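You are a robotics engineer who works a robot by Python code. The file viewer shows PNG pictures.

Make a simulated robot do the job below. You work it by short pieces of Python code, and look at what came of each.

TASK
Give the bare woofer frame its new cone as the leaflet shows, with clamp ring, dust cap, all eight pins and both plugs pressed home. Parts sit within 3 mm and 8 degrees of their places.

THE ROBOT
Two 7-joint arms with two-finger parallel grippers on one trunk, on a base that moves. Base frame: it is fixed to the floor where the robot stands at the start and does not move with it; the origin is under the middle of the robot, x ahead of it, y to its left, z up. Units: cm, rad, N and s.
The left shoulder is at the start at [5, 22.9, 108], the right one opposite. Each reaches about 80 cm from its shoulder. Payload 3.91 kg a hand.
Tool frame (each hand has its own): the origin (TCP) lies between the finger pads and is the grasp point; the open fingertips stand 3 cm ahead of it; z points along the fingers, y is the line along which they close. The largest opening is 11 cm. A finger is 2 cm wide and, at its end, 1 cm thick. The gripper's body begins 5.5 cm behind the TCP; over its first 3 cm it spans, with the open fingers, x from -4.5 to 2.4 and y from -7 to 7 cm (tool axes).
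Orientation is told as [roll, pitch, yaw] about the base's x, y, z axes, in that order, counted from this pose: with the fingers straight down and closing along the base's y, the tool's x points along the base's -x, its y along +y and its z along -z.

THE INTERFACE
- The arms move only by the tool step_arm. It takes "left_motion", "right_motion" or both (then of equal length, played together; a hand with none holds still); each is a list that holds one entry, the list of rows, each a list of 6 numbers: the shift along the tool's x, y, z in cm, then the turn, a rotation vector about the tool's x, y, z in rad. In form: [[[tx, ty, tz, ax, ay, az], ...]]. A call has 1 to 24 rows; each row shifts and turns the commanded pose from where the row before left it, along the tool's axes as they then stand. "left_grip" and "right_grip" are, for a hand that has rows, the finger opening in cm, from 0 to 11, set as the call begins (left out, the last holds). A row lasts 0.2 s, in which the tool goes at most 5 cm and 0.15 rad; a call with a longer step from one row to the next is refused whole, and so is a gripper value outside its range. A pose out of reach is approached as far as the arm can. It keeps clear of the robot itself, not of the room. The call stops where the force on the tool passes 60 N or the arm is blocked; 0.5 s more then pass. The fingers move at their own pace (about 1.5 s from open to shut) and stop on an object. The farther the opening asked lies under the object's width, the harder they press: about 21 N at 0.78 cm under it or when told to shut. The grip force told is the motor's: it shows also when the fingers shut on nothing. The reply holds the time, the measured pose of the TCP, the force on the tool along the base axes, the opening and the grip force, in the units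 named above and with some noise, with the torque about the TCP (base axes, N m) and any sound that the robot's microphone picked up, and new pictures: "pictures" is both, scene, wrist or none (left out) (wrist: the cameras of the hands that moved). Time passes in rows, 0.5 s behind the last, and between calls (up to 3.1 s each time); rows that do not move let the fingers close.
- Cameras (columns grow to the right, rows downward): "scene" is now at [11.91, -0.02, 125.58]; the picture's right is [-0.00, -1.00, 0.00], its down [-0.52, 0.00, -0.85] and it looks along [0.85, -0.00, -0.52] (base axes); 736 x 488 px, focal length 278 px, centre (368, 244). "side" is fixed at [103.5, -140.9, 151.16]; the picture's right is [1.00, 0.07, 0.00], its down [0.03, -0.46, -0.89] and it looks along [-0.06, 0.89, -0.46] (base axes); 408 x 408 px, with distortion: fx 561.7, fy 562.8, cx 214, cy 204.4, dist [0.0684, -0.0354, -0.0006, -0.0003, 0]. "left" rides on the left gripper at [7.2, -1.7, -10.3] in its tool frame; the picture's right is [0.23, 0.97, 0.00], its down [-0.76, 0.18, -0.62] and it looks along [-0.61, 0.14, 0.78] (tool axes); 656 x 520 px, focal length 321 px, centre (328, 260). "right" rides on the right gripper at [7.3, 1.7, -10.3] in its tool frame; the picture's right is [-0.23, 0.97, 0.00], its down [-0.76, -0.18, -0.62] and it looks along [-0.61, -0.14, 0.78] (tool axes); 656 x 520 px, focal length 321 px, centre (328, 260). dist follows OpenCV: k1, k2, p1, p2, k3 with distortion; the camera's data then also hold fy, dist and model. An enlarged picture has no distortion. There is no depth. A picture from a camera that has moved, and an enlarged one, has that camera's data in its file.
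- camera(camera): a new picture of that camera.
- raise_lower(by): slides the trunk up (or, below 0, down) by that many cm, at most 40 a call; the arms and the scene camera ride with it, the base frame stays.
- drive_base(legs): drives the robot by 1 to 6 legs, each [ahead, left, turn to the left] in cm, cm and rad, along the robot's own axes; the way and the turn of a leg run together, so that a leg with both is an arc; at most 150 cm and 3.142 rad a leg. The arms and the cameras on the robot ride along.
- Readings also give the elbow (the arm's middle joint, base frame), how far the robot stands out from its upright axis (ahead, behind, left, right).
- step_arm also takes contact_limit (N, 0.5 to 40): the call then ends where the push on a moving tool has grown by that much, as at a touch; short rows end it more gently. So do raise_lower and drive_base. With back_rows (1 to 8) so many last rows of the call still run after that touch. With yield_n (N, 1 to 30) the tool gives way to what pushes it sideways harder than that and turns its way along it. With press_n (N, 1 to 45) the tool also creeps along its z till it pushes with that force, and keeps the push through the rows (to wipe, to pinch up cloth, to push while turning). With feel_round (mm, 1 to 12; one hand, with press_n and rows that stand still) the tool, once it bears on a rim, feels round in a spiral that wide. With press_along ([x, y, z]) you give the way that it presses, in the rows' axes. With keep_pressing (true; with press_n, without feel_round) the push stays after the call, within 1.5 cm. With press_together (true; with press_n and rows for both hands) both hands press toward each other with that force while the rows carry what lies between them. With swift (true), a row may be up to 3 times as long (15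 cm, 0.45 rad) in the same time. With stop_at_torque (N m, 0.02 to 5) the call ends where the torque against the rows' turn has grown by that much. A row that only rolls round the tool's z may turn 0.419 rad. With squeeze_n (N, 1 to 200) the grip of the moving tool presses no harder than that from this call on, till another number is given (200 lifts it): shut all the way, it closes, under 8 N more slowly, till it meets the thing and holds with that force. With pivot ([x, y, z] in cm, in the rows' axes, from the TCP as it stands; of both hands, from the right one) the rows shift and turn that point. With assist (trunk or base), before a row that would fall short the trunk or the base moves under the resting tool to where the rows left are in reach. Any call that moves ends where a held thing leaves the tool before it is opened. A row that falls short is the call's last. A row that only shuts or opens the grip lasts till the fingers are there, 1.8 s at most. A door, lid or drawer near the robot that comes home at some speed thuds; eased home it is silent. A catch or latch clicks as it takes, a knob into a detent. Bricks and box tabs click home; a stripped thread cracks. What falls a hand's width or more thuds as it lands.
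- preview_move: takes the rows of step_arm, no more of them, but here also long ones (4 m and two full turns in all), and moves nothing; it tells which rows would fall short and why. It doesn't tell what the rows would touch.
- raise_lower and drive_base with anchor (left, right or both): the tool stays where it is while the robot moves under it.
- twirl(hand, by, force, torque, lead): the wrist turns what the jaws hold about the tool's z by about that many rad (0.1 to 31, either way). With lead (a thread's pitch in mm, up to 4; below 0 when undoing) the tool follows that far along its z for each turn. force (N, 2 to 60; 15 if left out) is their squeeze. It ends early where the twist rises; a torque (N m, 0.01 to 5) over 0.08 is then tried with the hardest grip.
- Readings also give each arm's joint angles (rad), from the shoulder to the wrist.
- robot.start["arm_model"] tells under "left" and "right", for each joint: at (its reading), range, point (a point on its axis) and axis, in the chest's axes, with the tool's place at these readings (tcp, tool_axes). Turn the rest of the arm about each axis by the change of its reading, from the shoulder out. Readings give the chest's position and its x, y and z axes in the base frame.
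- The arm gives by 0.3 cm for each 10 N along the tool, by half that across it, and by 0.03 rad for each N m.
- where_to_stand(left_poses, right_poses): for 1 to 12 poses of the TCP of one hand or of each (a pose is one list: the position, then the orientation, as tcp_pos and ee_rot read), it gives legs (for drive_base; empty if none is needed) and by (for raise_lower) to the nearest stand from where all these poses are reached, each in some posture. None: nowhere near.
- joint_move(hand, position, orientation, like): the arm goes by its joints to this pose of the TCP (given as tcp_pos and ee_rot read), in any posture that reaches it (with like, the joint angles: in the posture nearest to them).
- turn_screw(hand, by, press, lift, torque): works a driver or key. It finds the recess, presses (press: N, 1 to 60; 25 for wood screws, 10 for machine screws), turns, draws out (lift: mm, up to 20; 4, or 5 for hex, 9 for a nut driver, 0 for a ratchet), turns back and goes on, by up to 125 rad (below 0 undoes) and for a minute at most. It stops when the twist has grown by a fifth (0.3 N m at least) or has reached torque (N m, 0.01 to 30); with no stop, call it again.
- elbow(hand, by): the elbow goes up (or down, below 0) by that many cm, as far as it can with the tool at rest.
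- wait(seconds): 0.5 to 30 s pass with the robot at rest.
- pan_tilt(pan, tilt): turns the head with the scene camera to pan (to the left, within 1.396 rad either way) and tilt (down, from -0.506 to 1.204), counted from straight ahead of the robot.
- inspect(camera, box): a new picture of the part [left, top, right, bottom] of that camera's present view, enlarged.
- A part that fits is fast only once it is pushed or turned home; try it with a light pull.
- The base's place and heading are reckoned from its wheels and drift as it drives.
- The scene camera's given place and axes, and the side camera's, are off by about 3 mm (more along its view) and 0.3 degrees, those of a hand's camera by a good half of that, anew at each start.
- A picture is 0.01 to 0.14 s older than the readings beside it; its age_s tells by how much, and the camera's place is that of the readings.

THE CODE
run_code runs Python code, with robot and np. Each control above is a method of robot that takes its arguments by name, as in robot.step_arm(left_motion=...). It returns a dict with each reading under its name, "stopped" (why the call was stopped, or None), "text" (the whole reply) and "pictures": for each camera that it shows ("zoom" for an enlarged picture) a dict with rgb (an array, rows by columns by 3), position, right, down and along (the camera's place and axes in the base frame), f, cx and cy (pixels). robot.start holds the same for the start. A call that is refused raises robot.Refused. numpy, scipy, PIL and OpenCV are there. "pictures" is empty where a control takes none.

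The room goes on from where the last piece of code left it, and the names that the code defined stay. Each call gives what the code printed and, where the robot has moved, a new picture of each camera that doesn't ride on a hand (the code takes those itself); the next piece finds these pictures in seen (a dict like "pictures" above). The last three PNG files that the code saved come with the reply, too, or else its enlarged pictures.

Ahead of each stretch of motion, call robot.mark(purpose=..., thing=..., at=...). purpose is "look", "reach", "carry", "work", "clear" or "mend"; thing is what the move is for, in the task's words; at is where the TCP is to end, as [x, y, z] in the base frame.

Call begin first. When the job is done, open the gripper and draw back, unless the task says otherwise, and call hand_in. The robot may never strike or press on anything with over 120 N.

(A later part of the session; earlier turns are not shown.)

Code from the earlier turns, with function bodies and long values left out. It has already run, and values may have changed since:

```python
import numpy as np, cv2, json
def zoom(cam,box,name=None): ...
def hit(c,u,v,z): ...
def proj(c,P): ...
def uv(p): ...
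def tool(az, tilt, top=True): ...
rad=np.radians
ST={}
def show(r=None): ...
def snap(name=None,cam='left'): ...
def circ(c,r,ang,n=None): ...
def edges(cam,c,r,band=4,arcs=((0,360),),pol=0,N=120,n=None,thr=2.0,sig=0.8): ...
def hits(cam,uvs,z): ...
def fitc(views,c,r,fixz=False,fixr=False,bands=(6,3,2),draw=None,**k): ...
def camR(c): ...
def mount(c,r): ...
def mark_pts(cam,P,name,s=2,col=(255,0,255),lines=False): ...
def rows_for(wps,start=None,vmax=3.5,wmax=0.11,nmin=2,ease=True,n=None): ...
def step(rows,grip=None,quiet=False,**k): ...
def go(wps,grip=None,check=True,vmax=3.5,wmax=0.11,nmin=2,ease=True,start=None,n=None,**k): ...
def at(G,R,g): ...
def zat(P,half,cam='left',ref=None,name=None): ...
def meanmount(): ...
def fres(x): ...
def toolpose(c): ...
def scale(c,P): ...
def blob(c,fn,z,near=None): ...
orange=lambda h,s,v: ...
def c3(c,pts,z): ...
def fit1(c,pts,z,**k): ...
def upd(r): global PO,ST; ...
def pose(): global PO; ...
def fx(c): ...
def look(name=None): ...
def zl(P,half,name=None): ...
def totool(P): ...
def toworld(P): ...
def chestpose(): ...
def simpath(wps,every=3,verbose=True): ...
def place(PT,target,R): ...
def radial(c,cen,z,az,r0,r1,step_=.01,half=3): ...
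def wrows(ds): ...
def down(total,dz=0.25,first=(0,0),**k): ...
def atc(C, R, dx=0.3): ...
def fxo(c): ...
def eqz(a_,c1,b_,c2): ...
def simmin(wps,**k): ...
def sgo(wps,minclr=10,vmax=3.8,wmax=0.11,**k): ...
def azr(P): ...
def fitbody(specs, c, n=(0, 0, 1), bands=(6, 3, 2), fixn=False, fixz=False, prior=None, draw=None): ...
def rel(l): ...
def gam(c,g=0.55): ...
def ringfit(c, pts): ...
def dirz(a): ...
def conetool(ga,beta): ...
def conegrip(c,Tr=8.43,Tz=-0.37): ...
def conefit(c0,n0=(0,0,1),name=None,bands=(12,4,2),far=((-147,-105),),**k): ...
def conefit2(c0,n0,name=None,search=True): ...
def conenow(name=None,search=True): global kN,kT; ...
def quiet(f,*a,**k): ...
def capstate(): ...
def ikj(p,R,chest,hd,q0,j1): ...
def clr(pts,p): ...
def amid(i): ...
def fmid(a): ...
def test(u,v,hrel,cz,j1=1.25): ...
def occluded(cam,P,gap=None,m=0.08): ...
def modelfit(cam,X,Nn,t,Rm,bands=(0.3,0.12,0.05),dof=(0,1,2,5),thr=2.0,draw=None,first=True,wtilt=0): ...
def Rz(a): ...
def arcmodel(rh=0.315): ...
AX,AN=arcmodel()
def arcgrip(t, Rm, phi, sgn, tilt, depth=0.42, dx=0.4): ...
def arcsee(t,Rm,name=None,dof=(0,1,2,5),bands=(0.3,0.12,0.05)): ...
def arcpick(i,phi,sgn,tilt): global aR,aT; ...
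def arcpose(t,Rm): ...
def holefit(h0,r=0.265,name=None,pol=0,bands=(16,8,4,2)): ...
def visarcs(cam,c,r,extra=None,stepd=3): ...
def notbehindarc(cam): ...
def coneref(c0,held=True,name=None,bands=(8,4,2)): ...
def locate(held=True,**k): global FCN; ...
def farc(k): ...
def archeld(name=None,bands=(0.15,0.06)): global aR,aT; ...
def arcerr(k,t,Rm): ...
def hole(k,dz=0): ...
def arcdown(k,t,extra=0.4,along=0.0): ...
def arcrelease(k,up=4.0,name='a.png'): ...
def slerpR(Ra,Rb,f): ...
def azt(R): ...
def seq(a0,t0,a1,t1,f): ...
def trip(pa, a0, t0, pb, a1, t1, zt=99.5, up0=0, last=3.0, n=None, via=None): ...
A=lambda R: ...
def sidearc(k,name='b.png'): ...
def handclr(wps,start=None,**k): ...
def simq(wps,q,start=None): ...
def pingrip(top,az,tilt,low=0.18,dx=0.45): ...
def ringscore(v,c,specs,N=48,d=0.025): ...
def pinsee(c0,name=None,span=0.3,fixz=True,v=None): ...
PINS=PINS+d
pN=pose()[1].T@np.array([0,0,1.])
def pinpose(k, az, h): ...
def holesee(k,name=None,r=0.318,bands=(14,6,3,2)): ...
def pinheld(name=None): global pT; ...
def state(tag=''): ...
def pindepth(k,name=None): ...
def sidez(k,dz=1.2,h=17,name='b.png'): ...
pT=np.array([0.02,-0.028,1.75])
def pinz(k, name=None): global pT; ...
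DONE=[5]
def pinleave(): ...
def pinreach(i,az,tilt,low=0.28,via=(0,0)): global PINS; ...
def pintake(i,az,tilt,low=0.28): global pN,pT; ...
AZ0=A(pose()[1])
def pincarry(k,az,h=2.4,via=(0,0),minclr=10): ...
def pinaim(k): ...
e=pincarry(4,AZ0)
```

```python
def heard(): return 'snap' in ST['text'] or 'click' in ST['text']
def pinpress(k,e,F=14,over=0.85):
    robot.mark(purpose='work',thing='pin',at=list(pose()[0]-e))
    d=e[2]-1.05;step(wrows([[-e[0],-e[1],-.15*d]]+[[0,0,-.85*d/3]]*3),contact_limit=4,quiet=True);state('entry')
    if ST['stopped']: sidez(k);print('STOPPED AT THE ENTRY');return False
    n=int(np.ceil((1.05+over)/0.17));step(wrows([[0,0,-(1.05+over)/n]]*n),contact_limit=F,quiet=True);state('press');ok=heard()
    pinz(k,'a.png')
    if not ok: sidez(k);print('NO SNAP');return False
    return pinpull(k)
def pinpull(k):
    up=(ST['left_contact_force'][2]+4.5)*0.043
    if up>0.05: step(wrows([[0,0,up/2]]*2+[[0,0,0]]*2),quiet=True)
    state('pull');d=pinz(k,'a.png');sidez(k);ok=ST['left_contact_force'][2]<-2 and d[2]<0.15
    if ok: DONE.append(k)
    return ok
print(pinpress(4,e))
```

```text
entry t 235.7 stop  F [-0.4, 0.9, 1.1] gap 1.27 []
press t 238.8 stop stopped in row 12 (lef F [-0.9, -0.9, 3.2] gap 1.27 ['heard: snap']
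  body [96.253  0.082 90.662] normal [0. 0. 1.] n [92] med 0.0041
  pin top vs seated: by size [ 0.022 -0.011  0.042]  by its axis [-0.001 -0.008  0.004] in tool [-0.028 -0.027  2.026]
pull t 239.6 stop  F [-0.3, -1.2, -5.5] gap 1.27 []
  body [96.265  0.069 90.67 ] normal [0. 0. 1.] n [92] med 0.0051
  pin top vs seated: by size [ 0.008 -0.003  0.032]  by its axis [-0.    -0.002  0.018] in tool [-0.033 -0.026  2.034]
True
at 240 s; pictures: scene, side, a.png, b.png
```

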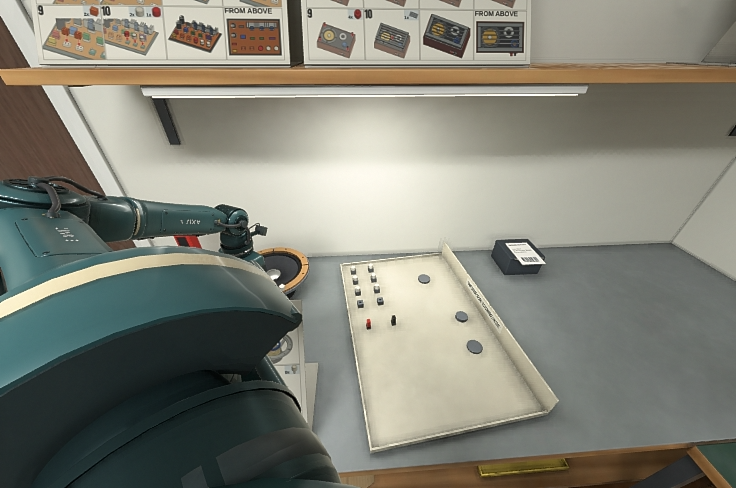

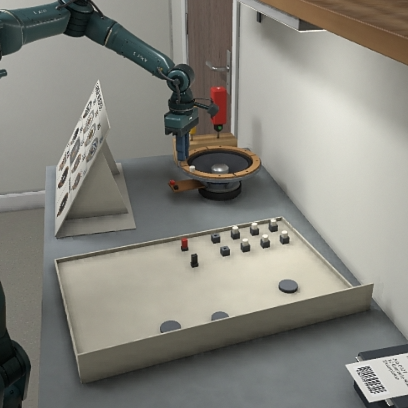

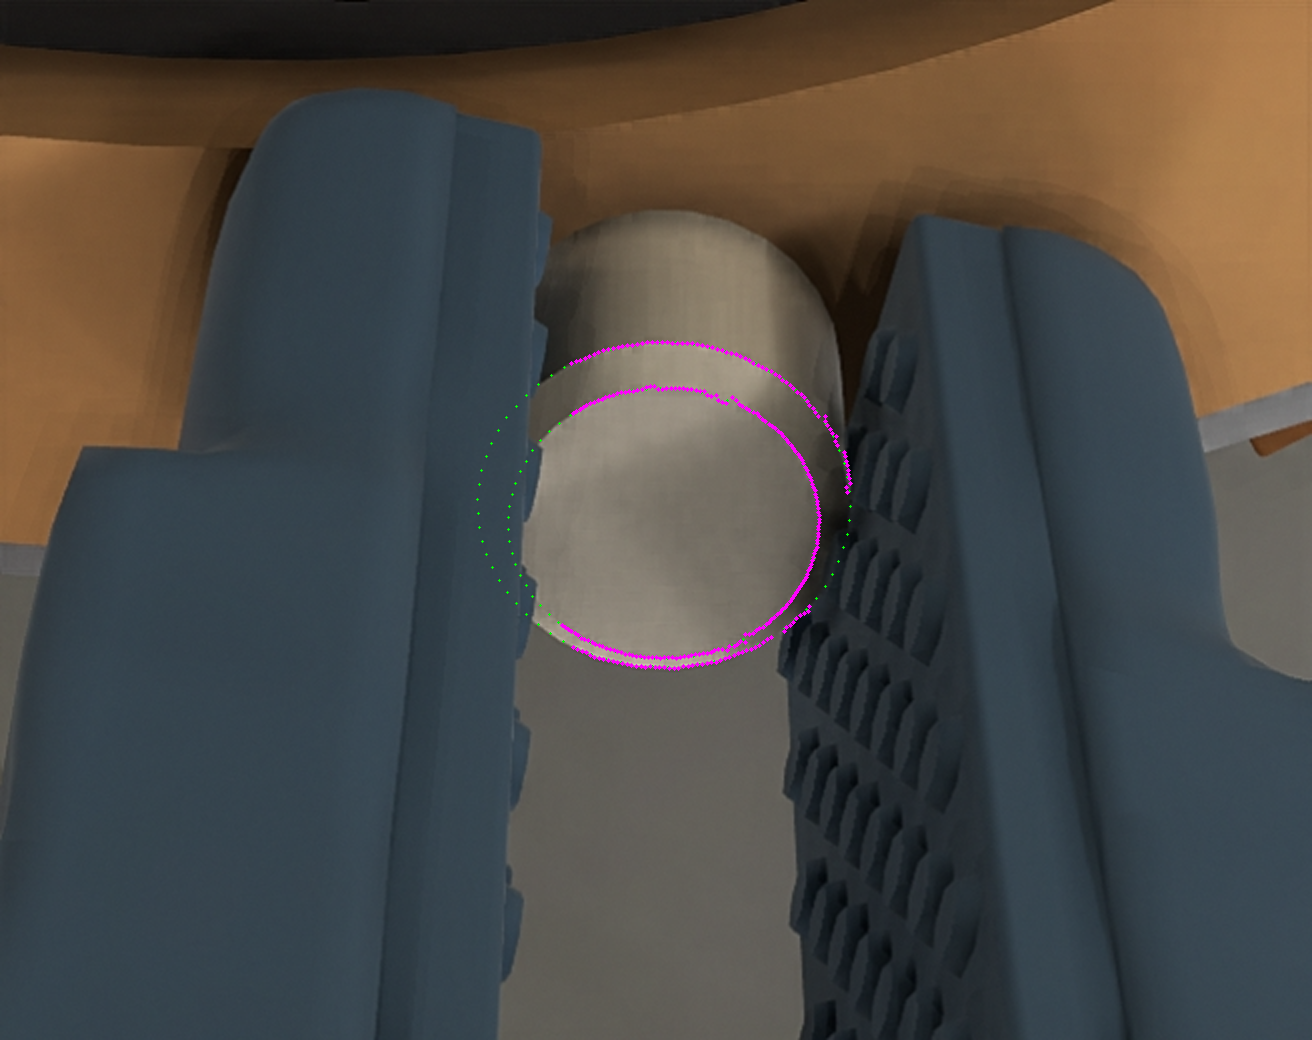

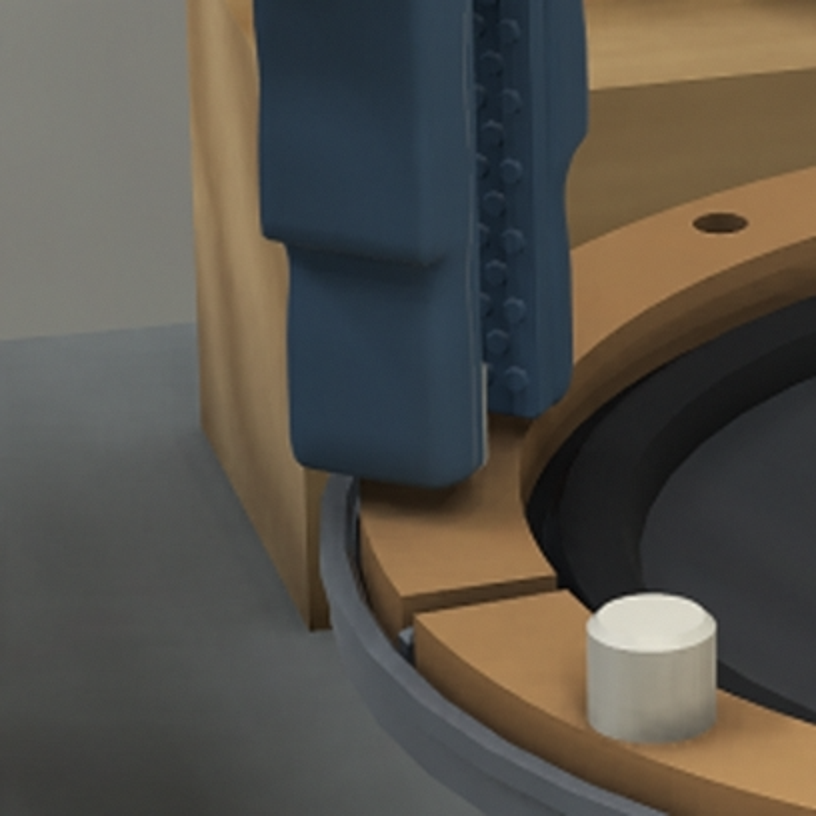

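```python
sc_=seen['scene'];print('wall u',[uv(hit(sc_,a,b,82.0))[0].round(1) for a,b in [(325,256),(600,246)]])
ch,hd=chestpose();q0=np.array(ST['left_joint angles']);print(ch)
def dclr(p,R,j1=1.25):
    q,e,pts=ikj(p,R,ch,hd,np.array([1.25,1.3,-1.9,1.,-1.4,1.,.5]),j1);return f'{np.linalg.norm(pts[5]-pts[1]):.1f}/{clr(pts,p):.0f}'+('!' if e>.1 else '')
for i in (1,5,2,6,3,7):
    print('pin',i,[(tl,dclr(*pingrip(PINS[i],rad(5),rad(tl)))) for tl in (0,8,15,22,28,35)])
for k in (6,3,7,2,0,1):
    for az in (5,30):
        print('hole',k,az,[(tl,dclr(*pingrip(hole(k,2.0),rad(az),rad(tl)))) for tl in (0,8,15,22,28,35)])
```

```text
wall u [np.float64(108.2), np.float64(106.9)]
[ 30.92 -42.91 127.85]
pin 1 [(0, '57.2/13'), (8, '54.6/13'), (15, '52.5/14'), (22, '50.6/14'), (28, '49.1/13'), (35, '47.7/12')]
pin 5 [(0, '59.5/11'), (8, '56.9/12'), (15, '54.8/13'), (22, '52.9/13'), (28, '51.4/13'), (35, '50.0/12')]
pin 2 [(0, '61.1/9!'), (8, '58.8/12'), (15, '56.7/13'), (22, '54.8/13'), (28, '53.2/14'), (35, '51.8/13')]
pin 6 [(0, '61.1/10!'), (8, '61.0/10'), (15, '58.9/12'), (22, '57.0/12'), (28, '55.4/13'), (35, '53.9/13')]
pin 3 [(0, '61.1/9!'), (8, '61.1/9!'), (15, '61.1/9'), (22, '59.1/12'), (28, '57.5/13'), (35, '55.9/13')]
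pin 7 [(0, '61.1/10!'), (8, '61.1/9!'), (15, '61.1/9!'), (22, '61.1/9'), (28, '59.5/11'), (35, '57.9/12')]
hole 6 5 [(0, '53.2/16'), (8, '50.6/17'), (15, '48.4/16'), (22, '46.4/15'), (28, '44.8/14'), (35, '43.2/12')]
hole 6 30 [(0, '53.2/16'), (8, '50.5/17'), (15, '48.3/16'), (22, '46.3/15'), (28, '44.6/14'), (35, '43.0/13')]
hole 3 5 [(0, '54.8/16'), (8, '52.6/16'), (15, '50.8/15'), (22, '49.3/13'), (28, '48.0/12'), (35, '46.9/10')]
hole 3 30 [(0, '54.8/16'), (8, '52.1/16'), (15, '49.9/15'), (22, '47.8/13'), (28, '46.2/12'), (35, '44.5/10')]
hole 7 5 [(0, '60.7/13'), (8, '58.0/15'), (15, '55.8/16'), (22, '53.8/16'), (28, '52.1/16'), (35, '50.4/15')]
hole 7 30 [(0, '60.7/13'), (8, '58.0/15'), (15, '55.7/16'), (22, '53.6/16'), (28, '51.9/16'), (35, '50.1/15')]
hole 2 5 [(0, '61.1/12!'), (8, '59.8/16'), (15, '57.9/16'), (22, '56.2/16'), (28, '54.9/15'), (35, '53.6/14')]
hole 2 30 [(0, '61.1/12!'), (8, '59.4/16'), (15, '57.1/17'), (22, '55.0/16'), (28, '53.2/15'), (35, '51.4/14')]
hole 0 5 [(0, '61.1/12!'), (8, '61.1/12!'), (15, '61.1/12'), (22, '59.1/15'), (28, '57.5/16'), (35, '55.8/16')]
hole 0 30 [(0, '61.1/12!'), (8, '61.1/12!'), (15, '60.8/14'), (22, '58.6/15'), (28, '56.8/16'), (35, '55.0/16')]
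hole 1 5 [(0, '61.1/12!'), (8, '61.1/12!'), (15, '61.1/11!'), (22, '60.1/15'), (28, '58.5/16'), (35, '57.0/16')]
hole 1 30 [(0, '61.1/12!'), (8, '61.1/12!'), (15, '61.1/12!'), (22, '59.1/15'), (28, '57.3/16'), (35, '55.5/16')]
at 240 s; pictures: none, as the robot has not moved
```

```python
pinleave();pinreach(1,AZ0,0);pintake(1,AZ0,0);e=pincarry(6,AZ0)
```

```text
left t 241.6 stop  F [-0.3, 0.2, -0.1] gap 2.85 []
  hand clearance: leaflet 14.0, drivers 15.0, deepest u 97.2
  sim err 0.00 clr 13.4 dmax 56.3 rows 10 q [ 1.27  1.06 -1.8   0.93 -1.39  1.09  0.11]
over pin t 244.1 stop  F [1.2, 0.5, 0.9] gap 2.85 []
  pin [101.264 -25.13   85.31 ] vs guess [ 0.12 -0.15  0.  ] by size z 85.24
  before grip, in tool [-0.072  0.013  2.078] [-0.102  0.021  2.135]
grip t 245.6 stop  F [-0.1, -0.1, 0.2] gap 1.27 []
  in tool [-0.097 -0.025  2.081] [-0.111 -0.02   2.107]
  hand clearance: leaflet 17.8, drivers 25.0, deepest u 97.5
  sim err 0.00 clr 12.9 dmax 56.8 rows 8 q [ 1.42  1.5  -1.81  1.19 -1.44  1.21 -0.06]
over hole t 248.1 stop  F [-1.1, -0.3, 0.2] gap 1.27 []
  body [96.24   0.071 90.563] normal [0. 0. 1.] n [86] med 0.0034
  pin in tool [-0.103 -0.022  2.094] free [-0.1   -0.023  2.088]
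  arc hole vs rim hole [ 0.016 -0.047  0.   ] seen 126
  error [ 0.124 -0.022  2.465] lean [0.001 0.006 1.   ]
at 248 s; pictures: scene, side, a.png, b.png
```

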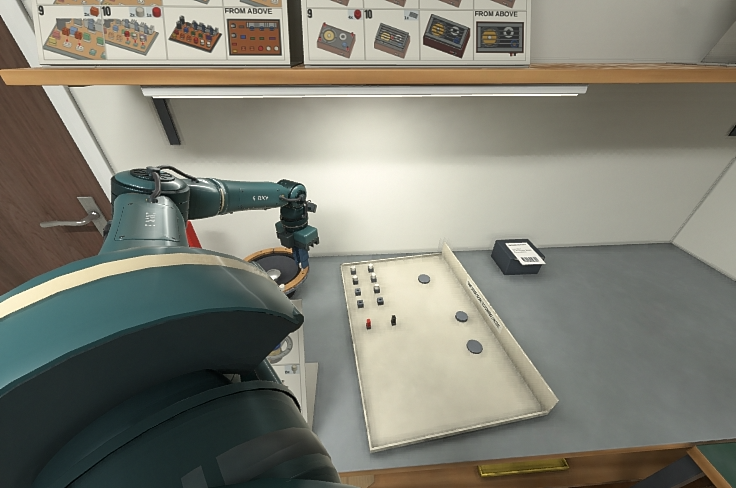

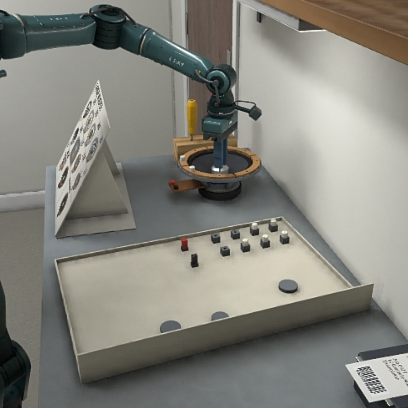

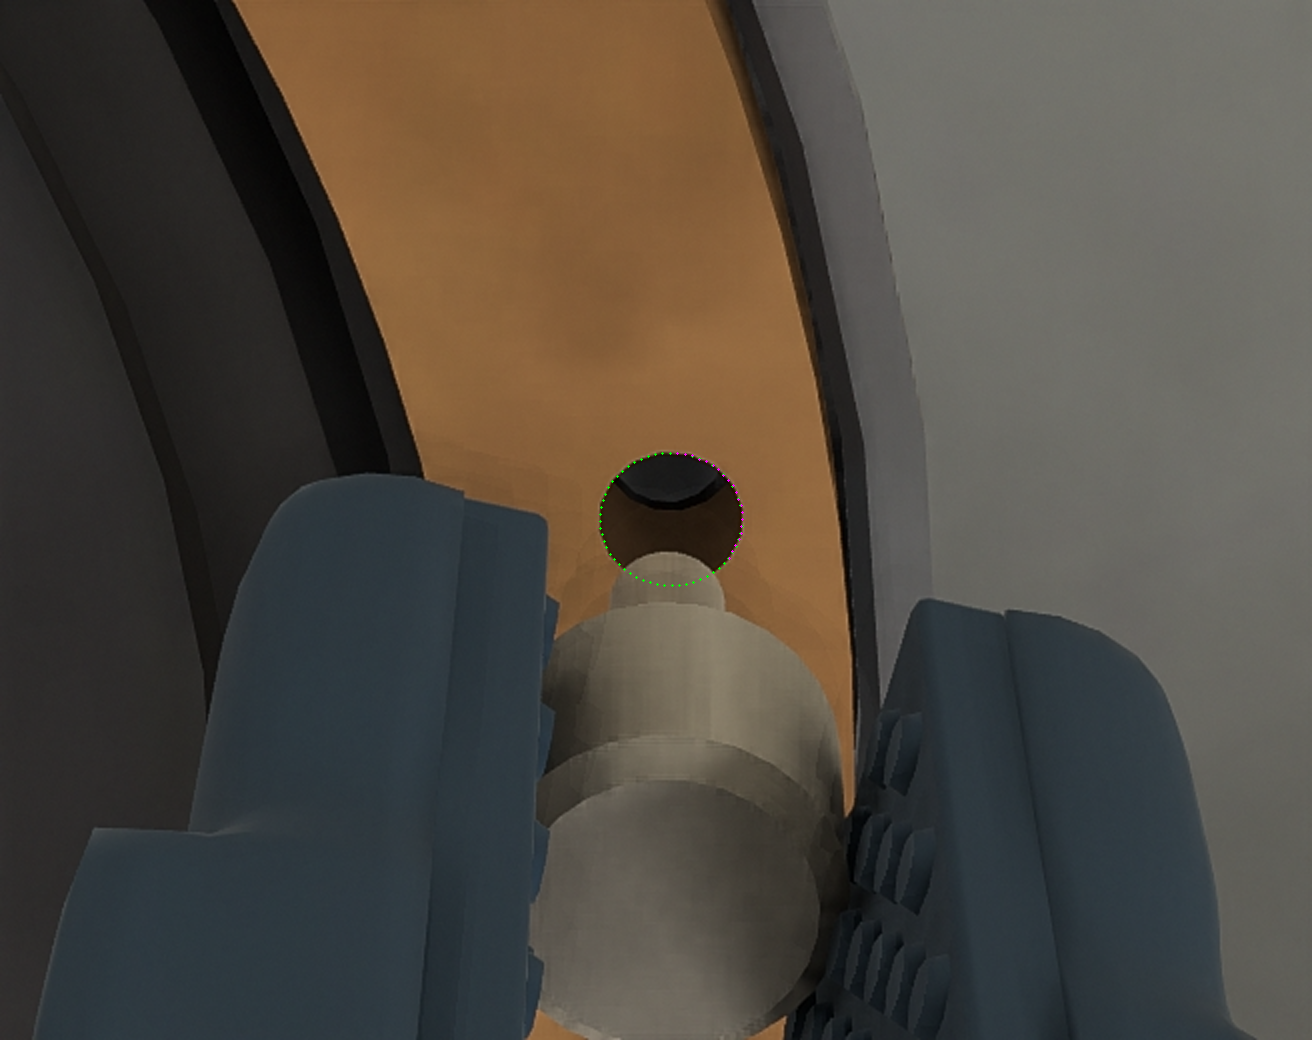

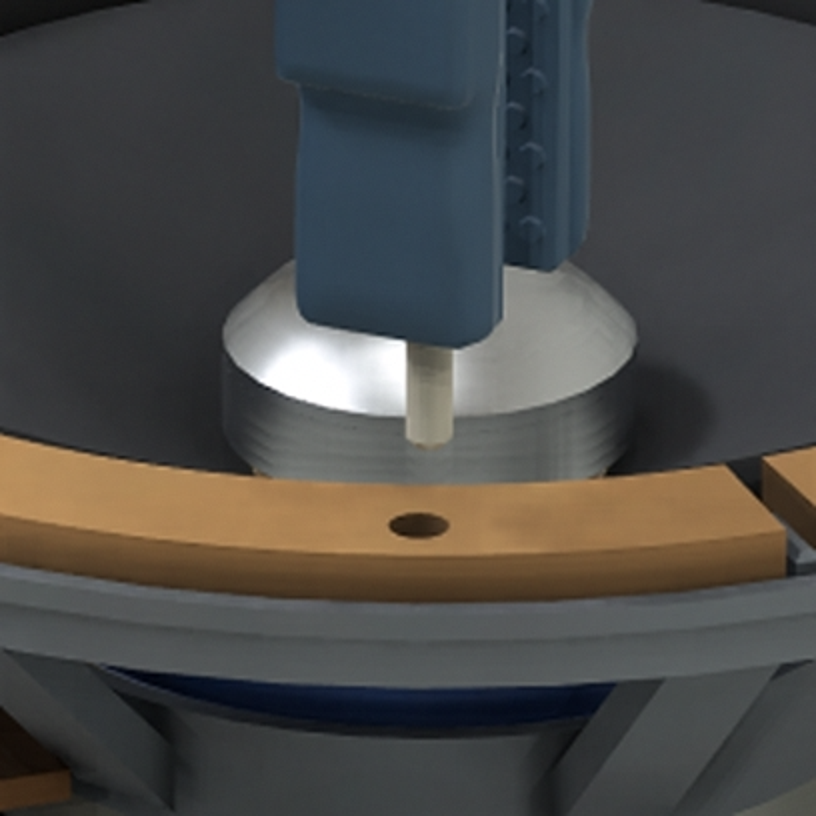

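```python
if pinpress(6,e):
    pinleave();sidez(6,name='c.png');pinreach(5,rad(-10),rad(8));pintake(5,rad(-10),rad(8));e=pincarry(3,rad(0))
```

```text
entry t 249.3 stop  F [0.1, -1.5, 2.5] gap 1.27 []
press t 252.3 stop stopped in row 12 (lef F [-2.3, 0.4, 2.6] gap 1.27 ['heard: snap']
  body [96.283  0.165 90.495] normal [0. 0. 1.] n [24] med 0.0045
  pin top vs seated: by size [ 0.035 -0.134  0.156]  by its axis [-0.014 -0.129  0.073] in tool [-0.092 -0.022  2.06 ]
pull t 253.1 stop  F [0.6, -1.6, -5.4] gap 1.27 []
  body [96.288  0.089 90.606] normal [0. 0. 1.] n [24] med 0.0038
  pin top vs seated: by size [ 0.022 -0.057  0.042]  by its axis [-0.006 -0.054 -0.005] in tool [-0.096 -0.021  2.067]
left t 255.3 stop  F [1.0, -0.2, 0.2] gap 2.85 []
  hand clearance: leaflet 17.8, drivers 26.1, deepest u 97.4
  sim err 0.00 clr 12.9 dmax 56.1 rows 8 q [ 1.26  0.99 -1.74  0.95 -1.52  0.99  0.42]
over pin t 257.5 stop  F [0.0, -0.1, 0.7] gap 2.85 []
  pin [103.666 -30.592  85.31 ] vs guess [ 0.05 -0.19  0.  ] by size z 85.3
  before grip, in tool [-0.056  0.065  2.218] [-0.085  0.073  2.271]
grip t 259.3 stop  F [-0.2, 0.5, -0.2] gap 1.3 []
  in tool [-0.086 -0.043  2.221] [-0.101 -0.037  2.249]
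  hand clearance: leaflet 17.0, drivers 8.2, deepest u 96.7
  sim err 0.00 clr 12.2 dmax 56.4 rows 16 q [ 1.42  1.9  -1.9   1.23 -1.34  1.01 -0.11]
over hole t 263.4 stop  F [-0.6, 0.5, -0.3] gap 1.29 []
  body [96.22   0.072 90.582] normal [0. 0. 1.] n [133] med 0.0036
  pin in tool [-0.093 -0.039  2.235] free [-0.101 -0.036  2.25 ]
  arc hole vs rim hole [-0.019  0.025  0.   ] seen 84
  error [-0.037  0.09   2.32 ] lean [-0.001  0.003  1.   ]
at 263 s; pictures: scene, side, c.png, a.png, b.png
```

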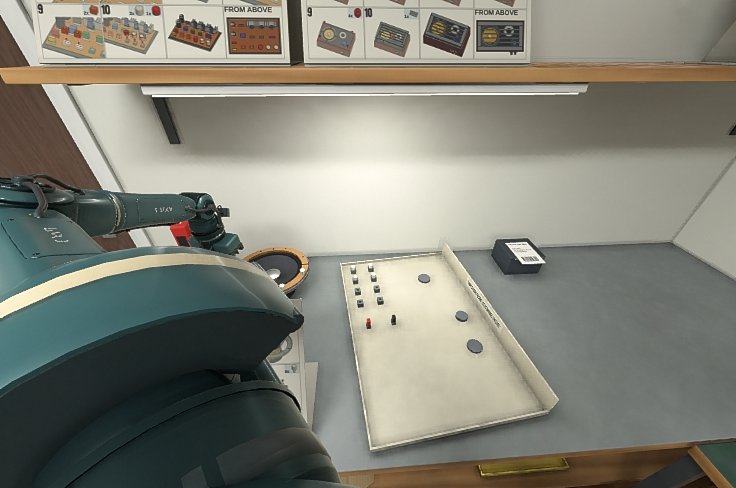

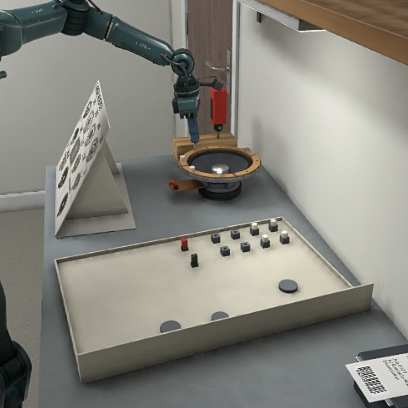

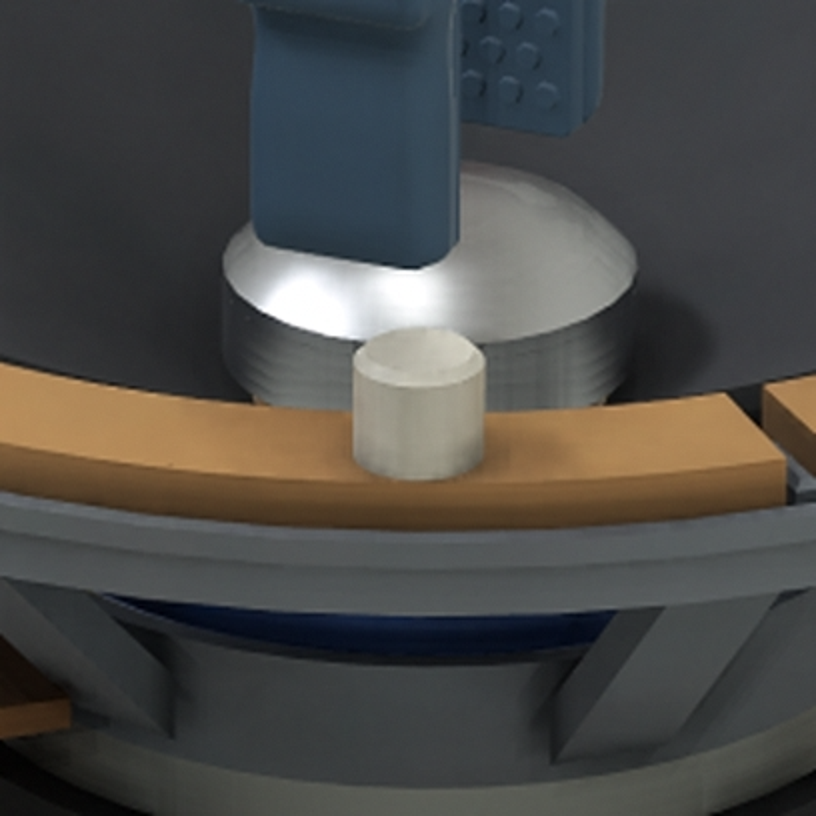

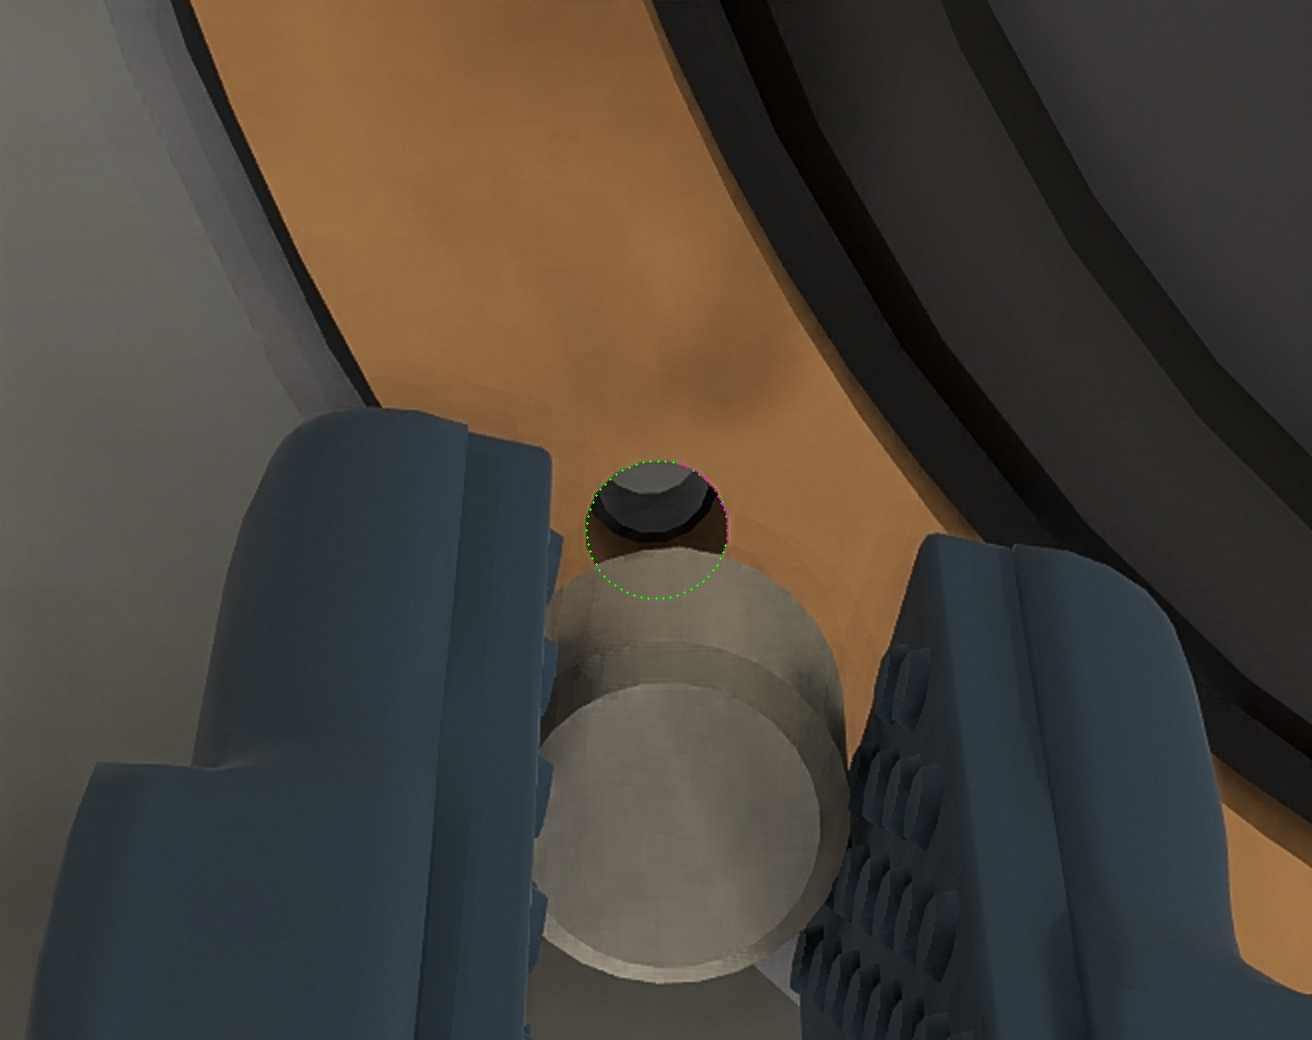

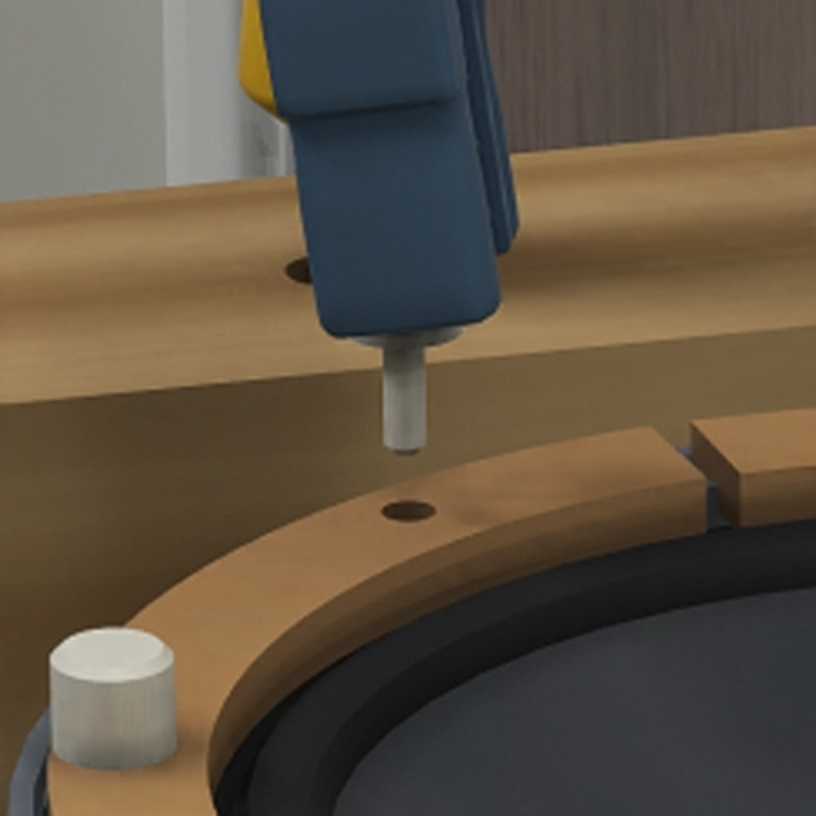

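```python
def pingrip(top,az,tilt,low=0.18,dx=0.32):
    R=tool(az,tilt);C=np.array(top)-[0,0,1.2-low]
    if abs(tilt)<1e-3: return C-3*R[:,2],R
    f=min(1,tilt/rad(20));d=1.0+(dx-1.0)*f
    return atc(C,R,d),R
e[:2]=[-0.035,0.078]
if pinpress(3,e):
    pinleave();sidez(3,name='c.png');pinreach(2,rad(0),rad(15),low=.2);pintake(2,rad(0),rad(15),low=.2);e=pincarry(7,rad(5))
```

```text
entry t 264.7 stop  F [-0.3, 1.8, 2.6] gap 1.29 []
press t 267.6 stop stopped in row 12 (lef F [-2.1, 1.3, 5.1] gap 1.29 ['heard: snap']
  body [96.298  0.045 90.696] normal [0. 0. 1.] n [116] med 0.004
  pin top vs seated: by size [0.022 0.037 0.07 ]  by its axis [-0.009  0.027 -0.006] in tool [-0.066 -0.027  2.156]
pull t 268.6 stop  F [-1.2, 2.4, -8.1] gap 1.29 []
  body [96.26  -0.024 90.658] normal [0. 0. 1.] n [116] med 0.0044
  pin top vs seated: by size [0.039 0.041 0.1  ]  by its axis [-0.008  0.026 -0.017] in tool [-0.061 -0.029  2.146]
left t 271.1 stop  F [0.7, -0.2, -0.2] gap 2.88 []
  hand clearance: leaflet 18.6, drivers 9.1, deepest u 99.5
  sim err 0.00 clr 13.1 dmax 55.8 rows 12 q [ 1.23  1.12 -1.76  0.97 -1.55  0.85  0.53]
over pin t 274.1 stop  F [0.5, -0.2, -0.5] gap 2.88 []
  pin [105.706 -23.057  85.31 ] vs guess [ 0.02 -0.15  0.  ] by size z 85.34
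  before grip, in tool [-0.21  -0.032  2.13 ] [-0.22  -0.03   2.147]
grip t 275.8 stop  F [0.1, 1.0, -0.3] gap 1.28 []
  in tool [-0.201 -0.024  2.132] [-0.212 -0.02   2.152]
  hand clearance: leaflet 23.2, drivers 24.3, deepest u 102.3
  sim err 0.00 clr 12.4 dmax 56.3 rows 9 q [ 1.29  1.45 -1.7   1.01 -1.45  0.96  0.27]
over hole t 278.3 stop  F [-0.2, 0.2, 0.3] gap 1.28 []
  body [96.23   0.103 90.659] normal [0. 0. 1.] n [74] med 0.0047
  pin in tool [-0.208 -0.021  2.142] free [-0.201 -0.023  2.131]
Traceback (most recent call last):
  File "code143", line 11, in holesee
    c,_=quiet(fitc,[v],c,r,fixz=True,fixr=True,bands=(b,),N=60,arcs=ar,draw=name if b==bands[-1] else None)
        ~~~~~^^^^^^^^^^^^^^^^^^^^^^^^^^^^^^^^^^^^^^^^^^^^^^^^^^^^^^^^^^^^^^^^^^^^^^^^^^^^^^^^^^^^^^^^^^^^^^
  File "code83", line 3, in quiet
    with contextlib.redirect_stdout(io.StringIO()): return f(*a,**k)
                                                           ~^^^^^^^^
  File "code24", line 32, in fitc
    E=[edges(v,c,r,band=b,**{**k,**kk}) for v,kk in views]
       ~~~~~^^^^^^^^^^^^^^^^^^^^^^^^^^^
  File "code24", line 10, in edges
    ang=np.concatenate([np.radians(np.linspace(a,b,max(4,int(N*(b-a)/360)),endpoint=False)) for a,b in arcs])
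ValueError: need at least one array to concatenate
at 278 s; pictures: scene, side, b.png, c.png, a.png
```

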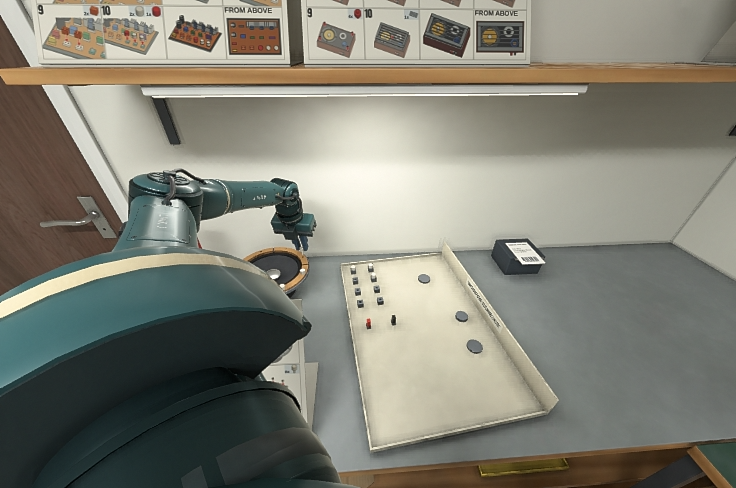

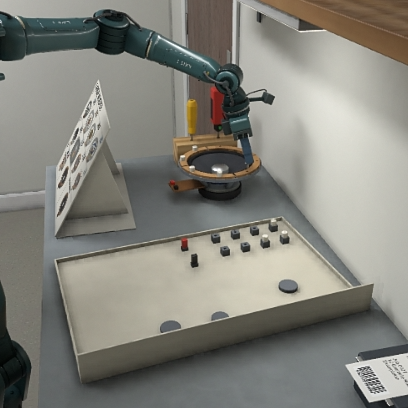

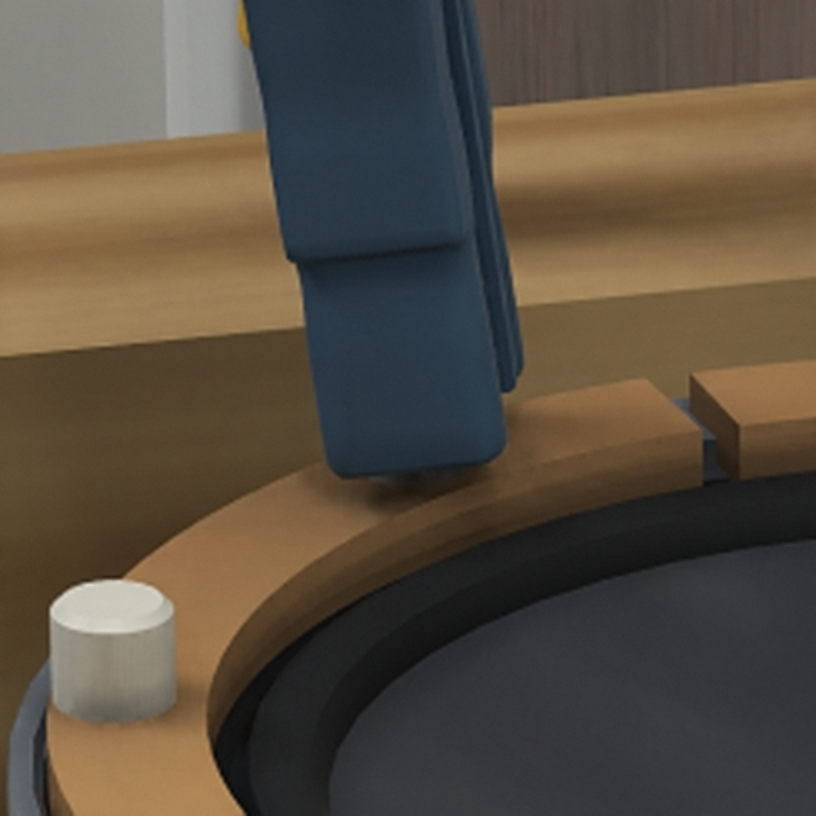

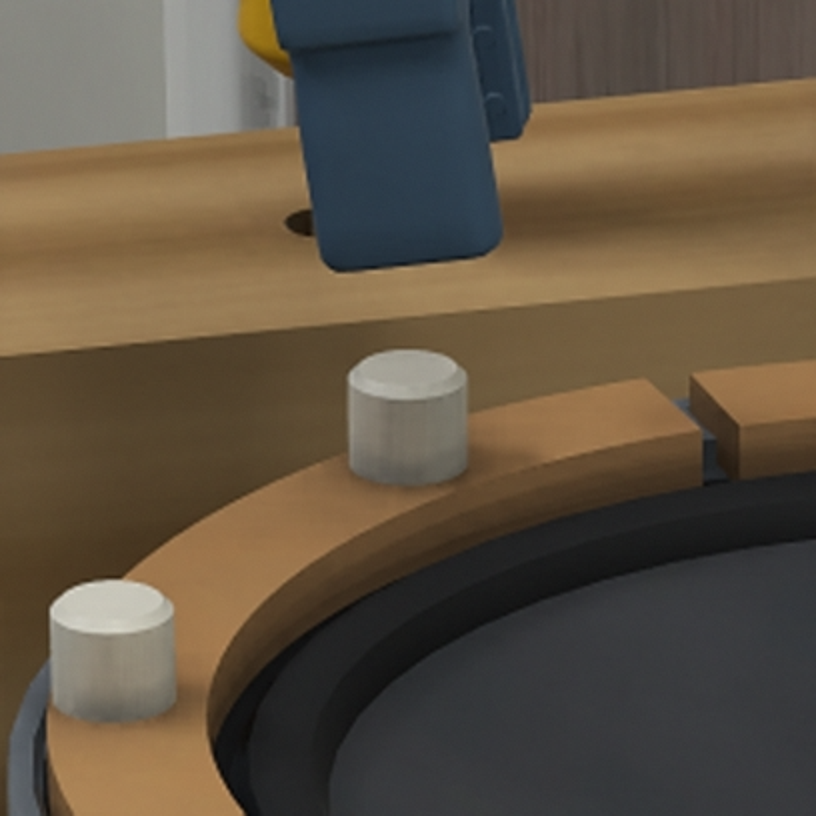

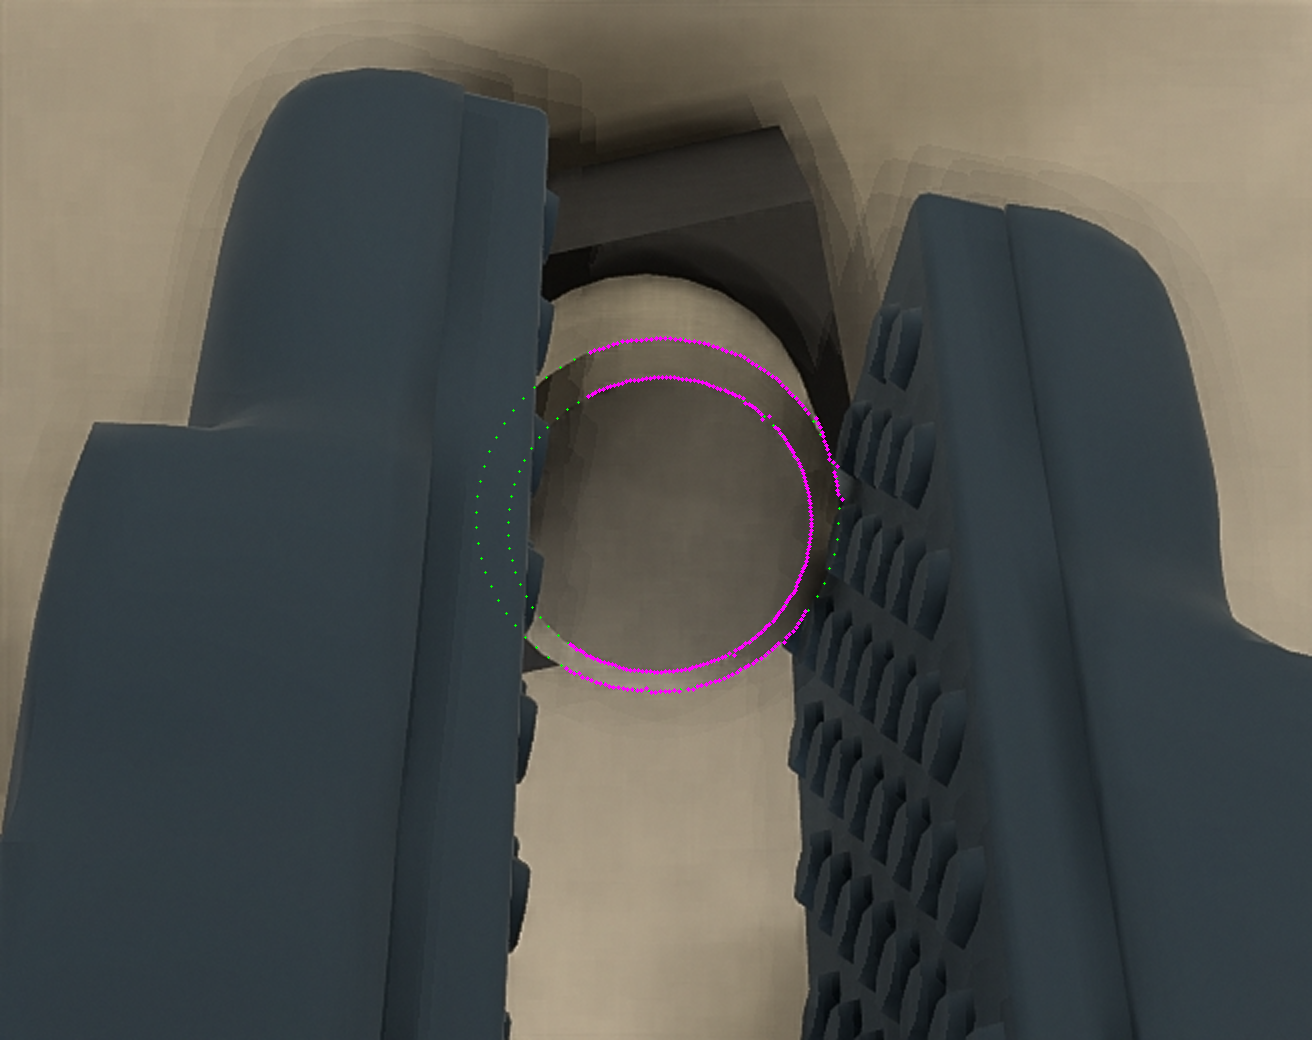

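```python
def pinaim(k):
    locate(held=False);c=pinheld();ka=((k-1)%8)//2;sg=-1 if (k-1)%2==0 else 1
    tF,RF=farc(ka);hl=np.array([10.12*np.cos(rad(22.5))-9.97,sg*10.12*np.sin(rad(22.5)),0]);assert np.linalg.norm(tF+RF@hl-hole(k,.8))<.01
    ref=look();P=AX@RF.T+tF;q=proj(ref,P[~occluded(ref,P)]);x0,y0=np.maximum(q.min(0)-15,0);x1,y1=np.minimum(q.max(0)+15,[656,520])
    v=fx(zoom('left',[x0,y0,x1,y1]));cam=v['position'];ok=np.ones(len(P),bool)
    for top in [c]+[hole(j,2.0) for j in DONE]:
        for dz in (0,-.6,-1.2):
            Q=cam+(P-cam)*((top[2]+dz-cam[2])/(P[:,2]-cam[2]))[:,None];ok&=np.linalg.norm(Q[:,:2]-top[:2],axis=1)>.85
    t,Rm=modelfit(v,AX[ok],AN[ok],tF,RF,bands=(0.15,0.08,0.05),dof=(0,1,5),draw='a.png');hh=t+Rm@hl
    print('  arc hole vs rim hole',(hh-hole(k,.8)).round(3));tgt=(hh+hole(k,.8))/2
    p,R=pose();n=R@pN;e=c-1.9*n-tgt;e[2]=c[2]-hole(k,2.0)[2];print('  error',e.round(3),'lean',n.round(3));sidez(k,2.0);return e
e=pinaim(7)
```

```text
body [96.228  0.106 90.658] normal [0. 0. 1.] n [74] med 0.0042
  pin in tool [-0.207 -0.021  2.142] free [-0.203 -0.023  2.133]
  model [105.601  -3.335  91.688] az -20.07 normal [0. 0. 1.] n 135 med 0.0076
  arc hole vs rim hole [0.022 0.011 0.   ]
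  error [ 0.18  -0.073  2.409] lean [0.003 0.008 1.   ]
at 278 s; pictures: a.png, b.png
```

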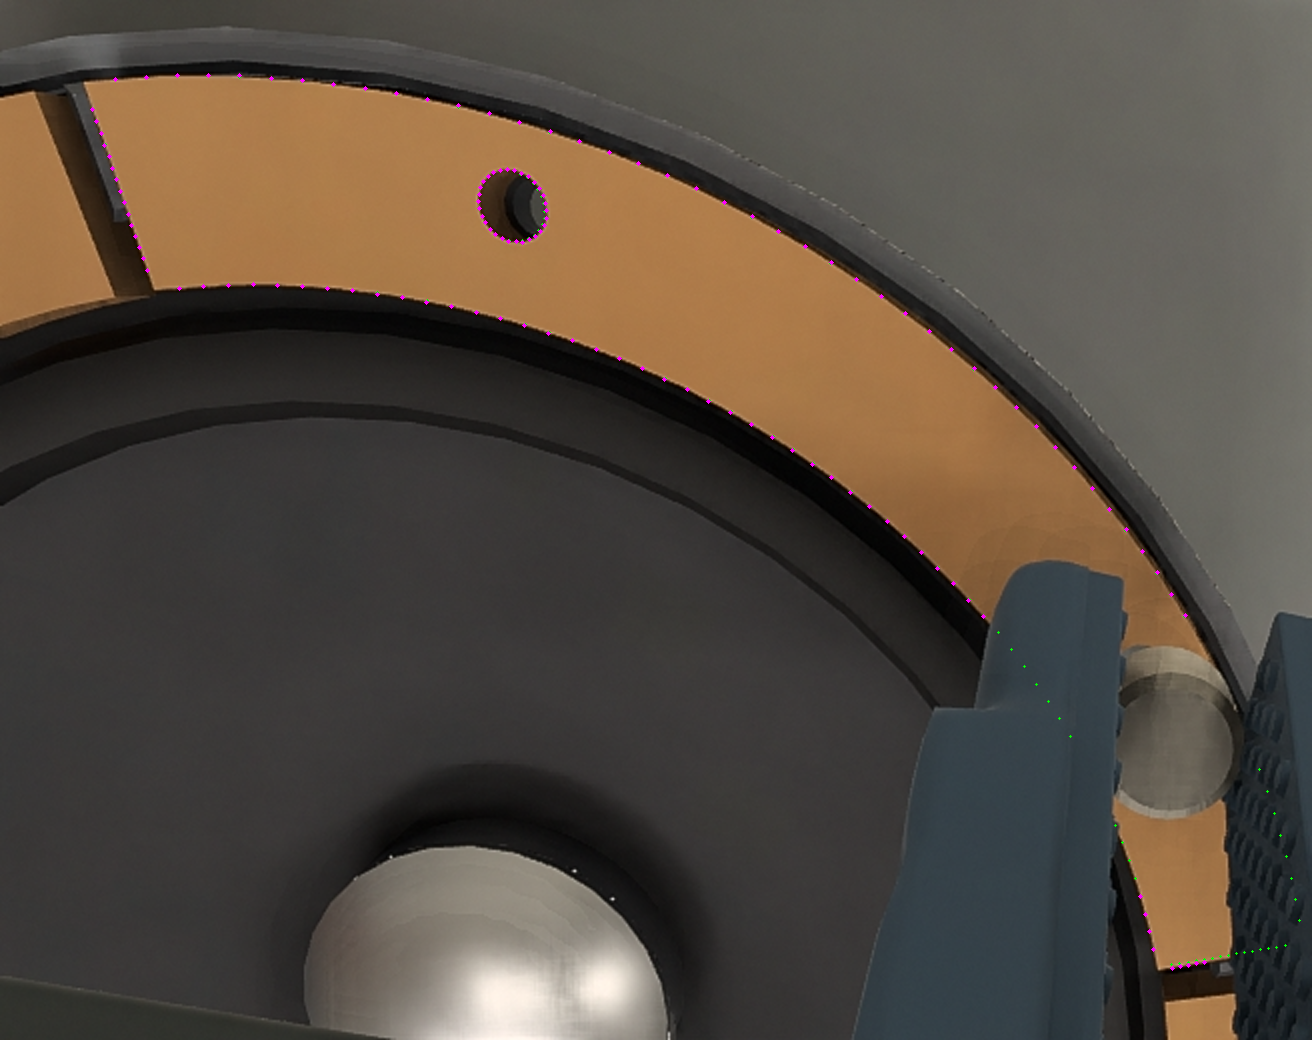

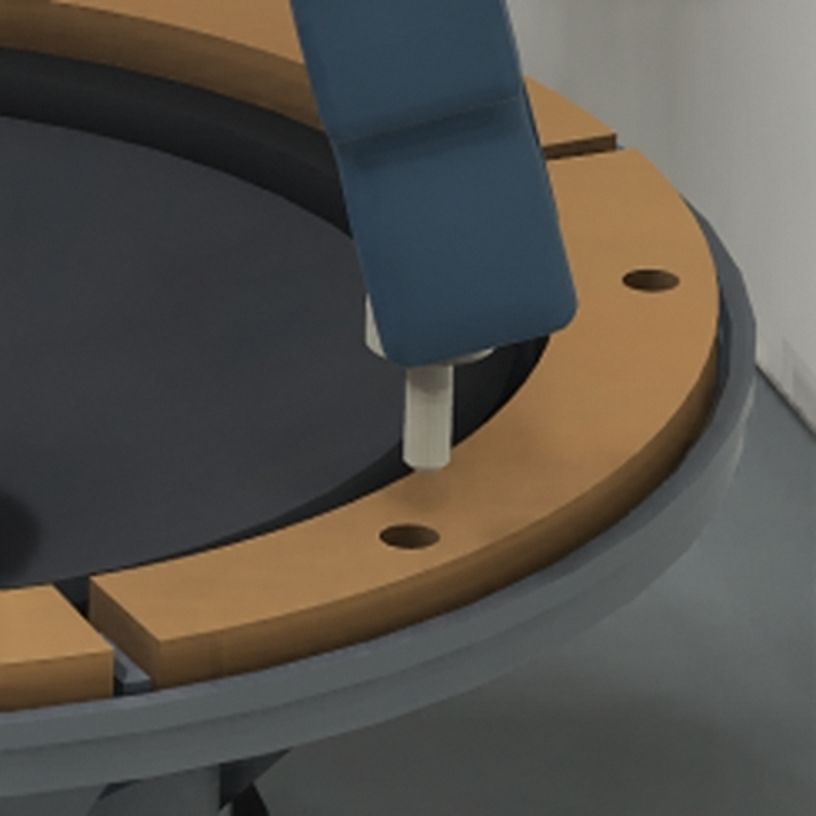

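```python
if pinpress(7,e):
    pinleave();sidez(7,name='c.png');pinreach(6,rad(5),rad(22),low=.16);pintake(6,rad(5),rad(22),low=.16);e=pincarry(2,rad(5))
```

```text
entry t 279.6 stop  F [1.0, 1.4, 1.2] gap 1.28 []
press t 282.2 stop  F [-1.1, 0.4, 15.8] gap 1.28 ['heard: snap']
  body [96.183  0.049 90.562] normal [0. 0. 1.] n [54] med 0.0036
  pin top vs seated: by size [ 0.019 -0.024  0.03 ]  by its axis [ 0.016 -0.026  0.016] in tool [-0.216 -0.016  2.156]
pull t 283.0 stop  F [-0.6, 0.3, 0.5] gap 1.28 []
  body [96.198  0.083 90.633] normal [0. 0. 1.] n [52] med 0.0034
  pin top vs seated: by size [ 0.043 -0.02   0.062]  by its axis [ 0.02  -0.034 -0.029] in tool [-0.204 -0.02   2.133]
at 283 s; pictures: scene, side, a.png, b.png
```

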